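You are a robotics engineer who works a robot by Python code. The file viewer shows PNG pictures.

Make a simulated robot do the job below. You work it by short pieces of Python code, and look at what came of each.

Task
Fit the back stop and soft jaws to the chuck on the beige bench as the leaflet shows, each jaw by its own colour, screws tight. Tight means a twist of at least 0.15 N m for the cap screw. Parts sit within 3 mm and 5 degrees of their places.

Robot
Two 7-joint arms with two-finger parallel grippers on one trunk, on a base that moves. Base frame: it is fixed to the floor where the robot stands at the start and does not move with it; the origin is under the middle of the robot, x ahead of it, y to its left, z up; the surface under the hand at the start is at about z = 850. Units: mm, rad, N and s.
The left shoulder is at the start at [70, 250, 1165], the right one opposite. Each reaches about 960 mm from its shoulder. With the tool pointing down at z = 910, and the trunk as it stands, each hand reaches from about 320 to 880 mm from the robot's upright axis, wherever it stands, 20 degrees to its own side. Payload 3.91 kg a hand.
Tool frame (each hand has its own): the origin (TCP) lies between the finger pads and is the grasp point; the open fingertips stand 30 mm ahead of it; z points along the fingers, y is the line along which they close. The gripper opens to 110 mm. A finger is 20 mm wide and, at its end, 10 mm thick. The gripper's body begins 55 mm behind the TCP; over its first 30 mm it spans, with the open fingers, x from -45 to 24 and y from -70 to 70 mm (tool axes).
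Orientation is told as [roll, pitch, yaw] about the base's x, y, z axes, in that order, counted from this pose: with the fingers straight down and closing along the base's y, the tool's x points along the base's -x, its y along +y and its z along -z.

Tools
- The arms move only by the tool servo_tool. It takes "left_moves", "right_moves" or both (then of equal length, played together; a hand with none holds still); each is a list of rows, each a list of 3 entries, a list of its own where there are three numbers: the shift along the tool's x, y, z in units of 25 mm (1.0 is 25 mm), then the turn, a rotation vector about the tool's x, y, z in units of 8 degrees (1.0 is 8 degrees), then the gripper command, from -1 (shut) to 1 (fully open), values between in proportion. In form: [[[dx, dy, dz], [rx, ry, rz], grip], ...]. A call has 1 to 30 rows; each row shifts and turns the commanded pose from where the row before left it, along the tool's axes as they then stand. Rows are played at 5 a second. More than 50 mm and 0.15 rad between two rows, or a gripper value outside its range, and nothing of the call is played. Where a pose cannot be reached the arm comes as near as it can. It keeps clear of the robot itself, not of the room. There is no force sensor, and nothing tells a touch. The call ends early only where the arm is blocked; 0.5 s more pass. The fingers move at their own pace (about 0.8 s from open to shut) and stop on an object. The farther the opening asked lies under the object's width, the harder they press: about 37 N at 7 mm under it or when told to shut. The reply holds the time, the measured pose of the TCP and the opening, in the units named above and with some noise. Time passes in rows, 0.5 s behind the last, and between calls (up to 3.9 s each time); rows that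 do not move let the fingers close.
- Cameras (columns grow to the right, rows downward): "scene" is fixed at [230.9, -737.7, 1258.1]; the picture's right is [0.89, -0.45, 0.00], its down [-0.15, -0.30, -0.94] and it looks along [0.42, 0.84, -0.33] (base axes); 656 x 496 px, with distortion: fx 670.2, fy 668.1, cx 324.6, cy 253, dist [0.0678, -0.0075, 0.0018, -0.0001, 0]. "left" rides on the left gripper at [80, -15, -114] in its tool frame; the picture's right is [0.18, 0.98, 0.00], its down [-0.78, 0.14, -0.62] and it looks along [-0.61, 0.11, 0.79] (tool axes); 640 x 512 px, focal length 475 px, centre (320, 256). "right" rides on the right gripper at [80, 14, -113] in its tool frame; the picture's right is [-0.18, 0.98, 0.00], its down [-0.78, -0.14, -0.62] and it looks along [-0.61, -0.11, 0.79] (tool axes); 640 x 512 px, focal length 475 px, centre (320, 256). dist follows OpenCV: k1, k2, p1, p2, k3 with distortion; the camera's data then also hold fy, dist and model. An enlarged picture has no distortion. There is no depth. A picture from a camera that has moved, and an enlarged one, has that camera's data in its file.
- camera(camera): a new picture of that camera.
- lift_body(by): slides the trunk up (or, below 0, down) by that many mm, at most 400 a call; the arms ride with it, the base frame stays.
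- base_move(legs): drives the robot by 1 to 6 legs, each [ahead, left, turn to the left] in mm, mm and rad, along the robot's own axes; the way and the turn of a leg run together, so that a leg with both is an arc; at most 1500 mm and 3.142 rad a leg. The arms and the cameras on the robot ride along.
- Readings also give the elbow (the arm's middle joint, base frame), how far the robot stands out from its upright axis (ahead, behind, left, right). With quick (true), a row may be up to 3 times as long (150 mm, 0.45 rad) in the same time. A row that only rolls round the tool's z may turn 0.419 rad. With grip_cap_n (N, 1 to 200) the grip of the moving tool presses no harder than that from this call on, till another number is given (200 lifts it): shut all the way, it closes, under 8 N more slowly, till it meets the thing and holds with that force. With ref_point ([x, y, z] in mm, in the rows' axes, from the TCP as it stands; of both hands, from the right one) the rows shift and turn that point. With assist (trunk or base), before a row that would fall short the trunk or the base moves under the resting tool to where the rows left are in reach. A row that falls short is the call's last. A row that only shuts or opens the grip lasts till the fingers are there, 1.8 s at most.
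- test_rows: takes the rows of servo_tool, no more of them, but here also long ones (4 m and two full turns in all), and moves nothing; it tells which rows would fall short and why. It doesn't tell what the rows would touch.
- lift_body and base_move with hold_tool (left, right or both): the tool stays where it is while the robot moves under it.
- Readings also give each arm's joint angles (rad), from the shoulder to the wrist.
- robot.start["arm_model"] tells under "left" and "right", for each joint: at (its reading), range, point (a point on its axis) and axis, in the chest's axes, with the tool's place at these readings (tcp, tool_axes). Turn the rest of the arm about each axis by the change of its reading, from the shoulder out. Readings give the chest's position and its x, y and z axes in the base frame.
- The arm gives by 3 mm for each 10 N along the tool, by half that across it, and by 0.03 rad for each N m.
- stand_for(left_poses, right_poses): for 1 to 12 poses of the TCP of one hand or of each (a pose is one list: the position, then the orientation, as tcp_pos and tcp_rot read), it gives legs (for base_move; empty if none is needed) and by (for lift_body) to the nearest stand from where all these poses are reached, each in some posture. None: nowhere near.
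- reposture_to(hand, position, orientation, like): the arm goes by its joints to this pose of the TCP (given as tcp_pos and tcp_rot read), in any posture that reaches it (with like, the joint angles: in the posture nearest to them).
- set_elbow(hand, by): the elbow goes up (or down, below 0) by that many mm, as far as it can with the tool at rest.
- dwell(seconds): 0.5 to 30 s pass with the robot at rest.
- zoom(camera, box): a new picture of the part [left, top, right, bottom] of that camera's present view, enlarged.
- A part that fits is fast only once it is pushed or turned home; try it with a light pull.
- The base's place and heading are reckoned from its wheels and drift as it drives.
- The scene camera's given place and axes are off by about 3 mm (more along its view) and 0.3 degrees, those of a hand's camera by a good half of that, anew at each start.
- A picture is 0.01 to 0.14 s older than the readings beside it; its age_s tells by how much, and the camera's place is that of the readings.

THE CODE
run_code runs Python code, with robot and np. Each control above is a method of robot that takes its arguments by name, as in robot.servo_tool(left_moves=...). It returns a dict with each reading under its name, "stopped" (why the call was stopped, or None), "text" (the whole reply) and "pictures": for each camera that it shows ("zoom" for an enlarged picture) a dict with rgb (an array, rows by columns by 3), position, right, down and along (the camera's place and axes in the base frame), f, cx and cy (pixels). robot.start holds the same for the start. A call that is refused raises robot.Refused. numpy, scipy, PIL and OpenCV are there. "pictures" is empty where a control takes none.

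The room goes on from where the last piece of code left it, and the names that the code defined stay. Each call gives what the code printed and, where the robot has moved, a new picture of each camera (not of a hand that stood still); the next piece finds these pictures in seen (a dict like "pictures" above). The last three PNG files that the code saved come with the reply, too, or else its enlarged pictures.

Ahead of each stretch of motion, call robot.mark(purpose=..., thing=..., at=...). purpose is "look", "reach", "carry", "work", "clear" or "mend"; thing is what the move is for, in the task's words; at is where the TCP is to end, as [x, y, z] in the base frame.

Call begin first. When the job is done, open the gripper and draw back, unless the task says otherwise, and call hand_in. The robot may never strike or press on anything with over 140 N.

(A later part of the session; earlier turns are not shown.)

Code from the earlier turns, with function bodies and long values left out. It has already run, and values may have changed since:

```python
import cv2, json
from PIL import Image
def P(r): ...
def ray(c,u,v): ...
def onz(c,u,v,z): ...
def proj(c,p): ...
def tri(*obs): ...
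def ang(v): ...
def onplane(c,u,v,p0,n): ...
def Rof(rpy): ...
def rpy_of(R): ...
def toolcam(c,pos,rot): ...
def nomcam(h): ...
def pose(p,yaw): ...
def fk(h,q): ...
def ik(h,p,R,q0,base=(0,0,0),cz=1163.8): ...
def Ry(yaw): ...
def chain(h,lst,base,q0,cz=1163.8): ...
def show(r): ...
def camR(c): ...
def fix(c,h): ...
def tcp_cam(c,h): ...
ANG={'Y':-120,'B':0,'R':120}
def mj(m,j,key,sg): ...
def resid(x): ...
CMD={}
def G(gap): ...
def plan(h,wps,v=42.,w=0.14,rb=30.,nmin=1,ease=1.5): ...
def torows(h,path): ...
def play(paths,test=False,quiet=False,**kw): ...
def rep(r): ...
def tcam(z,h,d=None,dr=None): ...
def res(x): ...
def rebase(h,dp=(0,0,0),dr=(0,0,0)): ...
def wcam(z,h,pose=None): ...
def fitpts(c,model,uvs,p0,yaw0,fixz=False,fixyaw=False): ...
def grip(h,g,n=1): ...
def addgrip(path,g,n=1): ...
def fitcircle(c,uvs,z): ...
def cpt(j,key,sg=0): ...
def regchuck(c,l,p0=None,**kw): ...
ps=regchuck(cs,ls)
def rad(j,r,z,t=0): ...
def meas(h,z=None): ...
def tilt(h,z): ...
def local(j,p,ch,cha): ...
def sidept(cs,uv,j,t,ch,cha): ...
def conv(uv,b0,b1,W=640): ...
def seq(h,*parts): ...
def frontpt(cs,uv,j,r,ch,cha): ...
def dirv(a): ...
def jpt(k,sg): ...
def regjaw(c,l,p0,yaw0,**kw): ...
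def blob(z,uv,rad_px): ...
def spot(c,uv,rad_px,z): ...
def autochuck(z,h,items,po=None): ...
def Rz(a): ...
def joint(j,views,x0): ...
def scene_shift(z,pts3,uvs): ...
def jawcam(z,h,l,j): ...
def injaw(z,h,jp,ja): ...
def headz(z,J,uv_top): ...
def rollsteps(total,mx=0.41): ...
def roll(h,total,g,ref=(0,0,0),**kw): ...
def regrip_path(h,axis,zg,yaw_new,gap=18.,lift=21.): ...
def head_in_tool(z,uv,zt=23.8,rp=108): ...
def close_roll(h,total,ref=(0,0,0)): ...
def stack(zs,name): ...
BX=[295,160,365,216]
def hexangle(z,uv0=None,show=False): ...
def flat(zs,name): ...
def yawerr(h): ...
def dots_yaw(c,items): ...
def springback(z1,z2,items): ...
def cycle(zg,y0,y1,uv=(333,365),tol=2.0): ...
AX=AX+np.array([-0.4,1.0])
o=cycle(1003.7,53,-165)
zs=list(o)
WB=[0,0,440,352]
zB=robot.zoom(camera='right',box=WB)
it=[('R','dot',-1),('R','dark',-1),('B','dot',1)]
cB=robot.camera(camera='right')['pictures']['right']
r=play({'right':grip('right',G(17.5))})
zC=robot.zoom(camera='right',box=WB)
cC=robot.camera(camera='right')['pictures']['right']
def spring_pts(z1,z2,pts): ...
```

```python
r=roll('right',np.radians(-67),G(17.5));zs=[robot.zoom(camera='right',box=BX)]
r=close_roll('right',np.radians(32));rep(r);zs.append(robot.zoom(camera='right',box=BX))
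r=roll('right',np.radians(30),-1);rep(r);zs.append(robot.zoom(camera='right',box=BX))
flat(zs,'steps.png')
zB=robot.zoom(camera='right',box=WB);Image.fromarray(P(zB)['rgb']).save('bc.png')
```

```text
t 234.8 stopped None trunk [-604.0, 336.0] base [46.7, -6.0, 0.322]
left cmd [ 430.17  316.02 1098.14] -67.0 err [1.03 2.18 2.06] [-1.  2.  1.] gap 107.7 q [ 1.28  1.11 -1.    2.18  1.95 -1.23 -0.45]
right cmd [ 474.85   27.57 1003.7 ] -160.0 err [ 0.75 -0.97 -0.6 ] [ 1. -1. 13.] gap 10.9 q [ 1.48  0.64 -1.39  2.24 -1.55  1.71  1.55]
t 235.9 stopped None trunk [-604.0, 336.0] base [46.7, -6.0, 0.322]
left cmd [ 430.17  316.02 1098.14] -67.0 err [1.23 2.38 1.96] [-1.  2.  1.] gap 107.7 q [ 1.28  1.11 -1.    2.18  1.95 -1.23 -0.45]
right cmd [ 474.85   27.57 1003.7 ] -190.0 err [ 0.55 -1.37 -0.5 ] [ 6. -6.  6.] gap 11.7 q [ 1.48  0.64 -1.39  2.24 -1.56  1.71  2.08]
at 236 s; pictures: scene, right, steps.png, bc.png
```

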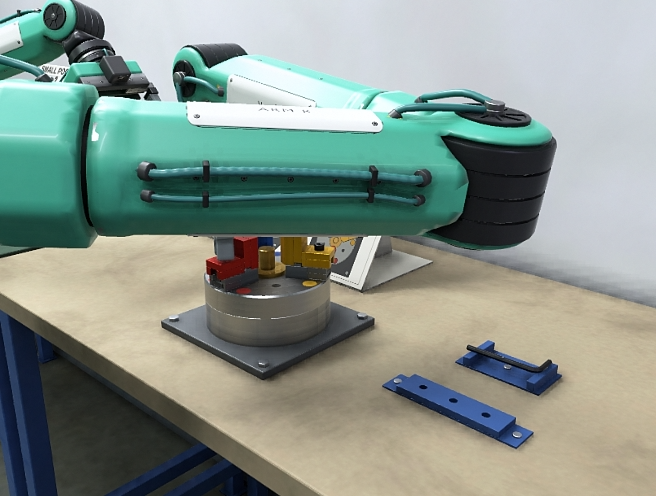

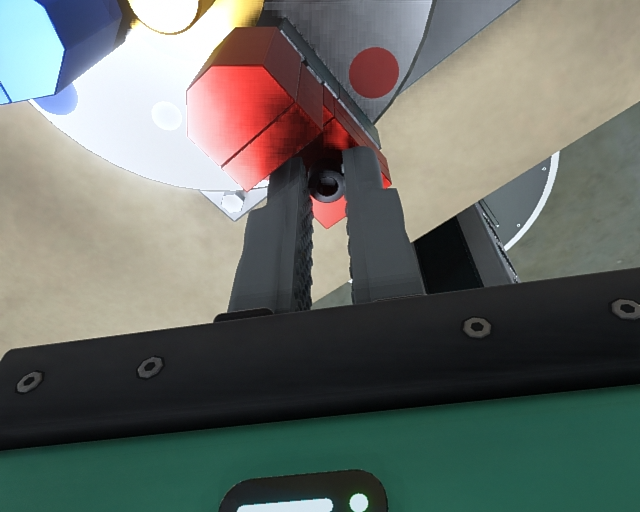

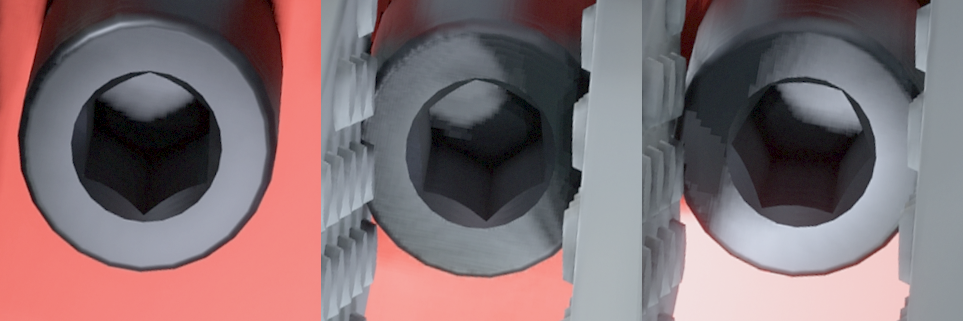

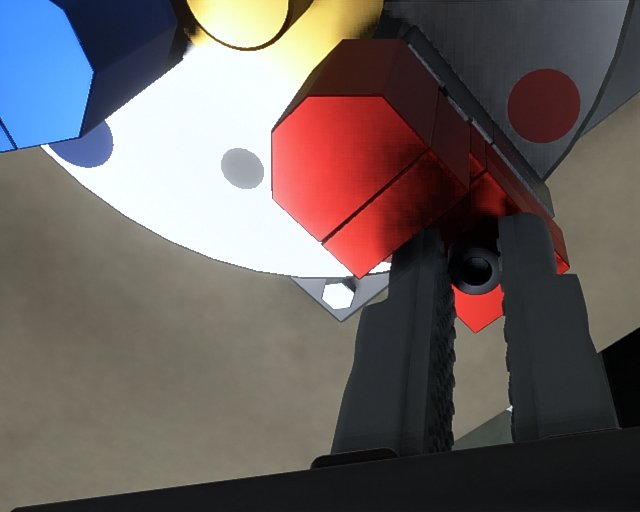

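```python
r=play({'right':grip('right',G(17.5))},quiet=True)
zC=robot.zoom(camera='right',box=WB)
spring_pts(zB,zC,[(272,134,993),(272,197,993),(308,96,993),(382,96,993),(94,72,993),(83,138,993),(322,243,993)])
springback(zB,zC,[('R','dot',-1),('R','dark',-1),('B','dot',1)])
q0=CMD['right'][0].copy()
pr=plan('right',[(q0+[0,0,60],-186,G(19)),((570,-110,1190),-180,1.0)],rb=25,v=34)
robot.mark(purpose='clear',thing='chuck',at=pr[-1][0].tolist())
r=play({'right':pr})
f1=robot.zoom(camera='scene',box=[195,205,340,315])
f2=robot.zoom(camera='left',box=[180,60,390,228])
```

```text
corner spring-back 0.0098 rad = 0.33 N m [[-1.0, 4.199999809265137], [-0.6000000238418579, 4.400000095367432], [-1.399999976158142, 4.099999904632568], [-1.2000000476837158, 3.799999952316284], [-2.0999999046325684, 6.699999809265137], [-1.399999976158142, 6.5], [-0.10000000149011612, 4.099999904632568]]
(array([545.01,  53.39, 931.99]), np.float64(82.906), 2.85) (array([541.58,  54.91, 929.23]), np.float64(80.8), 1.77)
spring-back -0.0368 rad = -1.23 N m
t 239.7 stopped None trunk [-604.0, 336.0] base [46.7, -6.0, 0.322]
left cmd [ 430.17  316.02 1098.14] -67.0 err [ 0.63 -0.32  2.16] [2. 1. 3.] gap 107.7 q [ 1.27  1.11 -0.99  2.18  1.95 -1.23 -0.45]
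right cmd [ 570. -110. 1190.] -180.0 err [-0.3 -1.5 -2.4] [  7. -10.   3.] gap 109.9 q [ 1.94  0.99 -1.42  2.03 -1.18  1.87  1.43]
at 240 s; pictures: scene, right, 386_zoom.png, 388_zoom.png, 389_zoom.png
```

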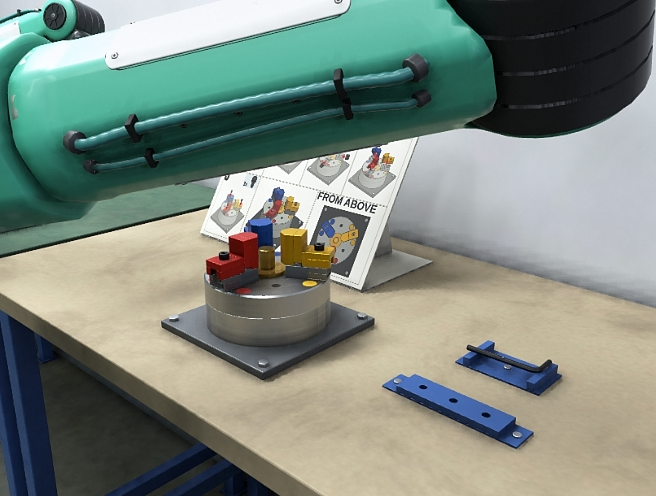

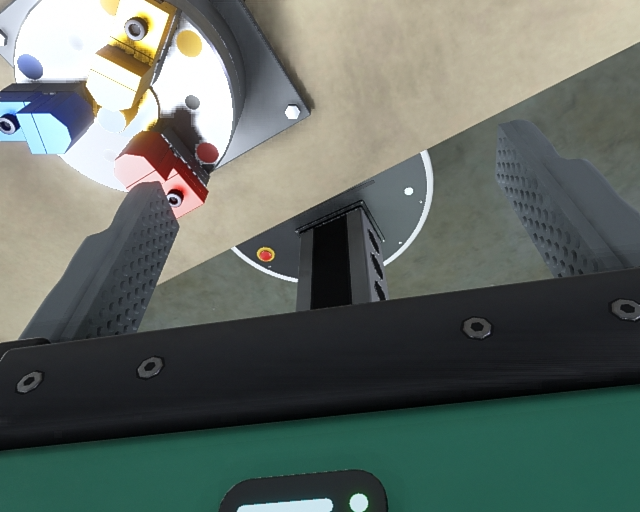

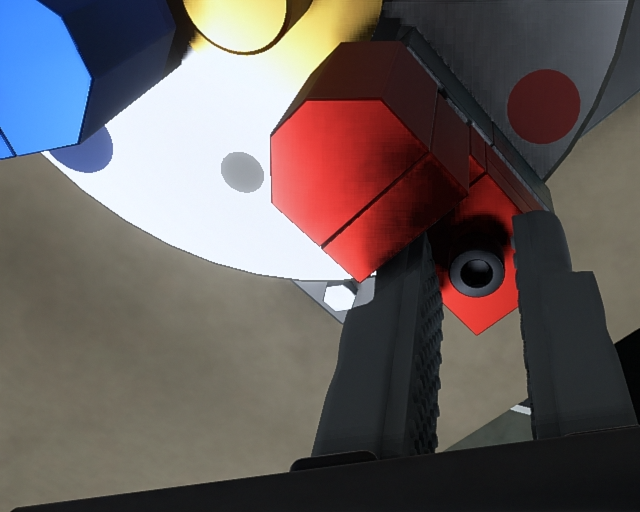

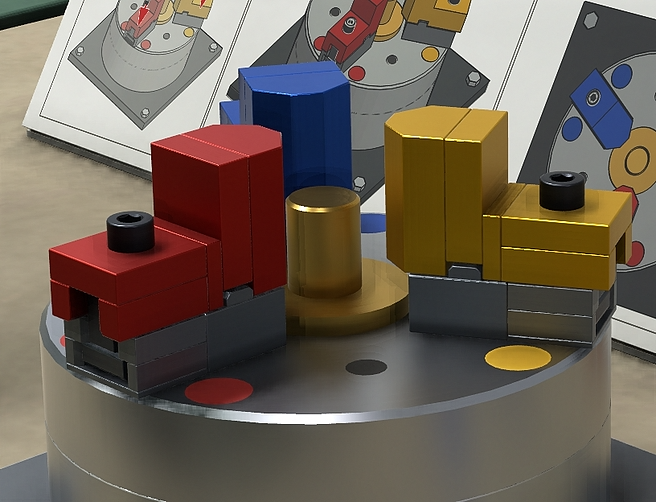

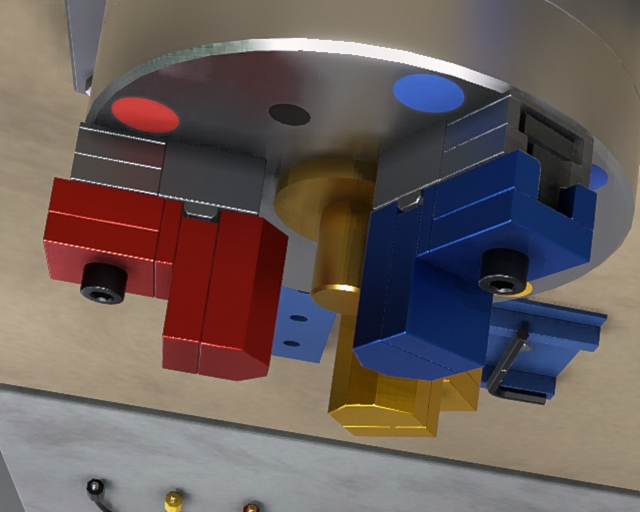

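```python
cs=P(f1)
ls=[('Y','bin',-1,409,331),('Y','dot',-1,518,358),('R','dark',1,366,367),('R','dot',1,219,390),('R','bin',1,287,343)]
chs,chas,e=fitpts(cs,[cpt(j,k,sg) for j,k,sg,u,v in ls],[(u,v) for j,k,sg,u,v in ls],ps[0],80.1,fixz=True,fixyaw=True);print(chs,chas,e)
im=P(f1)['rgb'].copy()
def draw(im,c,ch,cha):
    for j in'YBR':
        T=lambda p:ch+Rz(cha+ANG[j])@(np.array(p)+[72,0,17.44])
        for k in('out','step','sh','nose','outb','shb'):
            for sg in(1,-1):
                u,v=proj(c,T(jpt(k,sg)));cv2.circle(im,(int(round(u)),int(round(v))),2,(0,255,0),-1)
        pts=np.array([proj(c,T((6.3*np.cos(a),6.3*np.sin(a),27.7))) for a in np.linspace(0,6.283,40)]);cv2.polylines(im,[pts.round().astype(np.int32)],True,(0,255,255),1)
    pts=np.array([proj(c,ch+[10.8*np.cos(a),10.8*np.sin(a),34.3]) for a in np.linspace(0,6.283,40)]);cv2.polylines(im,[pts.round().astype(np.int32)],True,(0,255,255),1)
    return im
Image.fromarray(draw(im,cs,chs,chas)).save('check_scene.png')
c=wcam(f2,'left',meas('left',f2))
ch,cha,e=regchuck(c,[('R','dot',-1,145,114),('R','dark',-1,289,114),('B','dot',1,428,93),('R','mid',-1,159,195),('R','tin',-1,258,215),('B','mid',1,439,179)]);print(ch,cha,e)
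Image.fromarray(draw(P(f2)['rgb'].copy(),c,ch,cha)).save('check_left.png')
```

```text
[540.59  49.23 933.55] 80.0999976298497 0.79
[541.03  52.89 930.79] 80.6235221776507 0.71
at 240 s; pictures: check_scene.png, check_left.png
```

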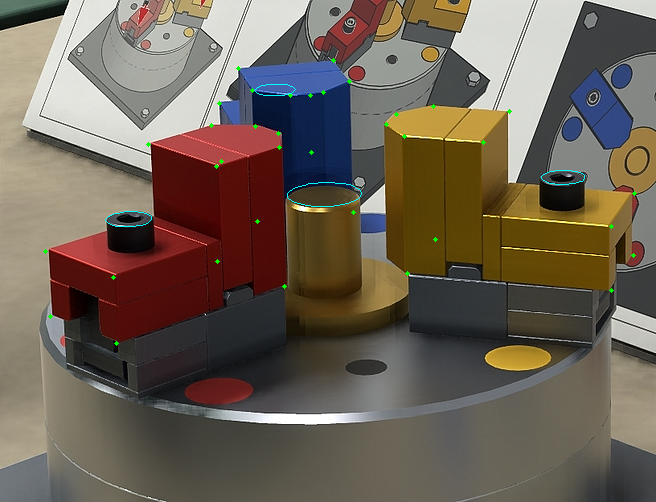

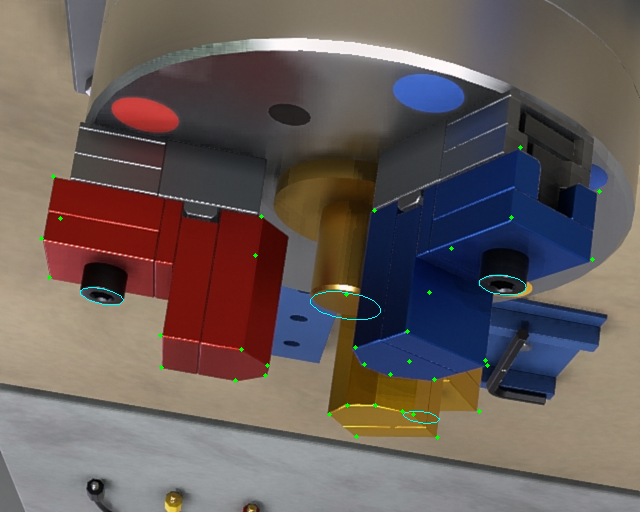

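Request:
hand_in()

```text
Handed in.
```

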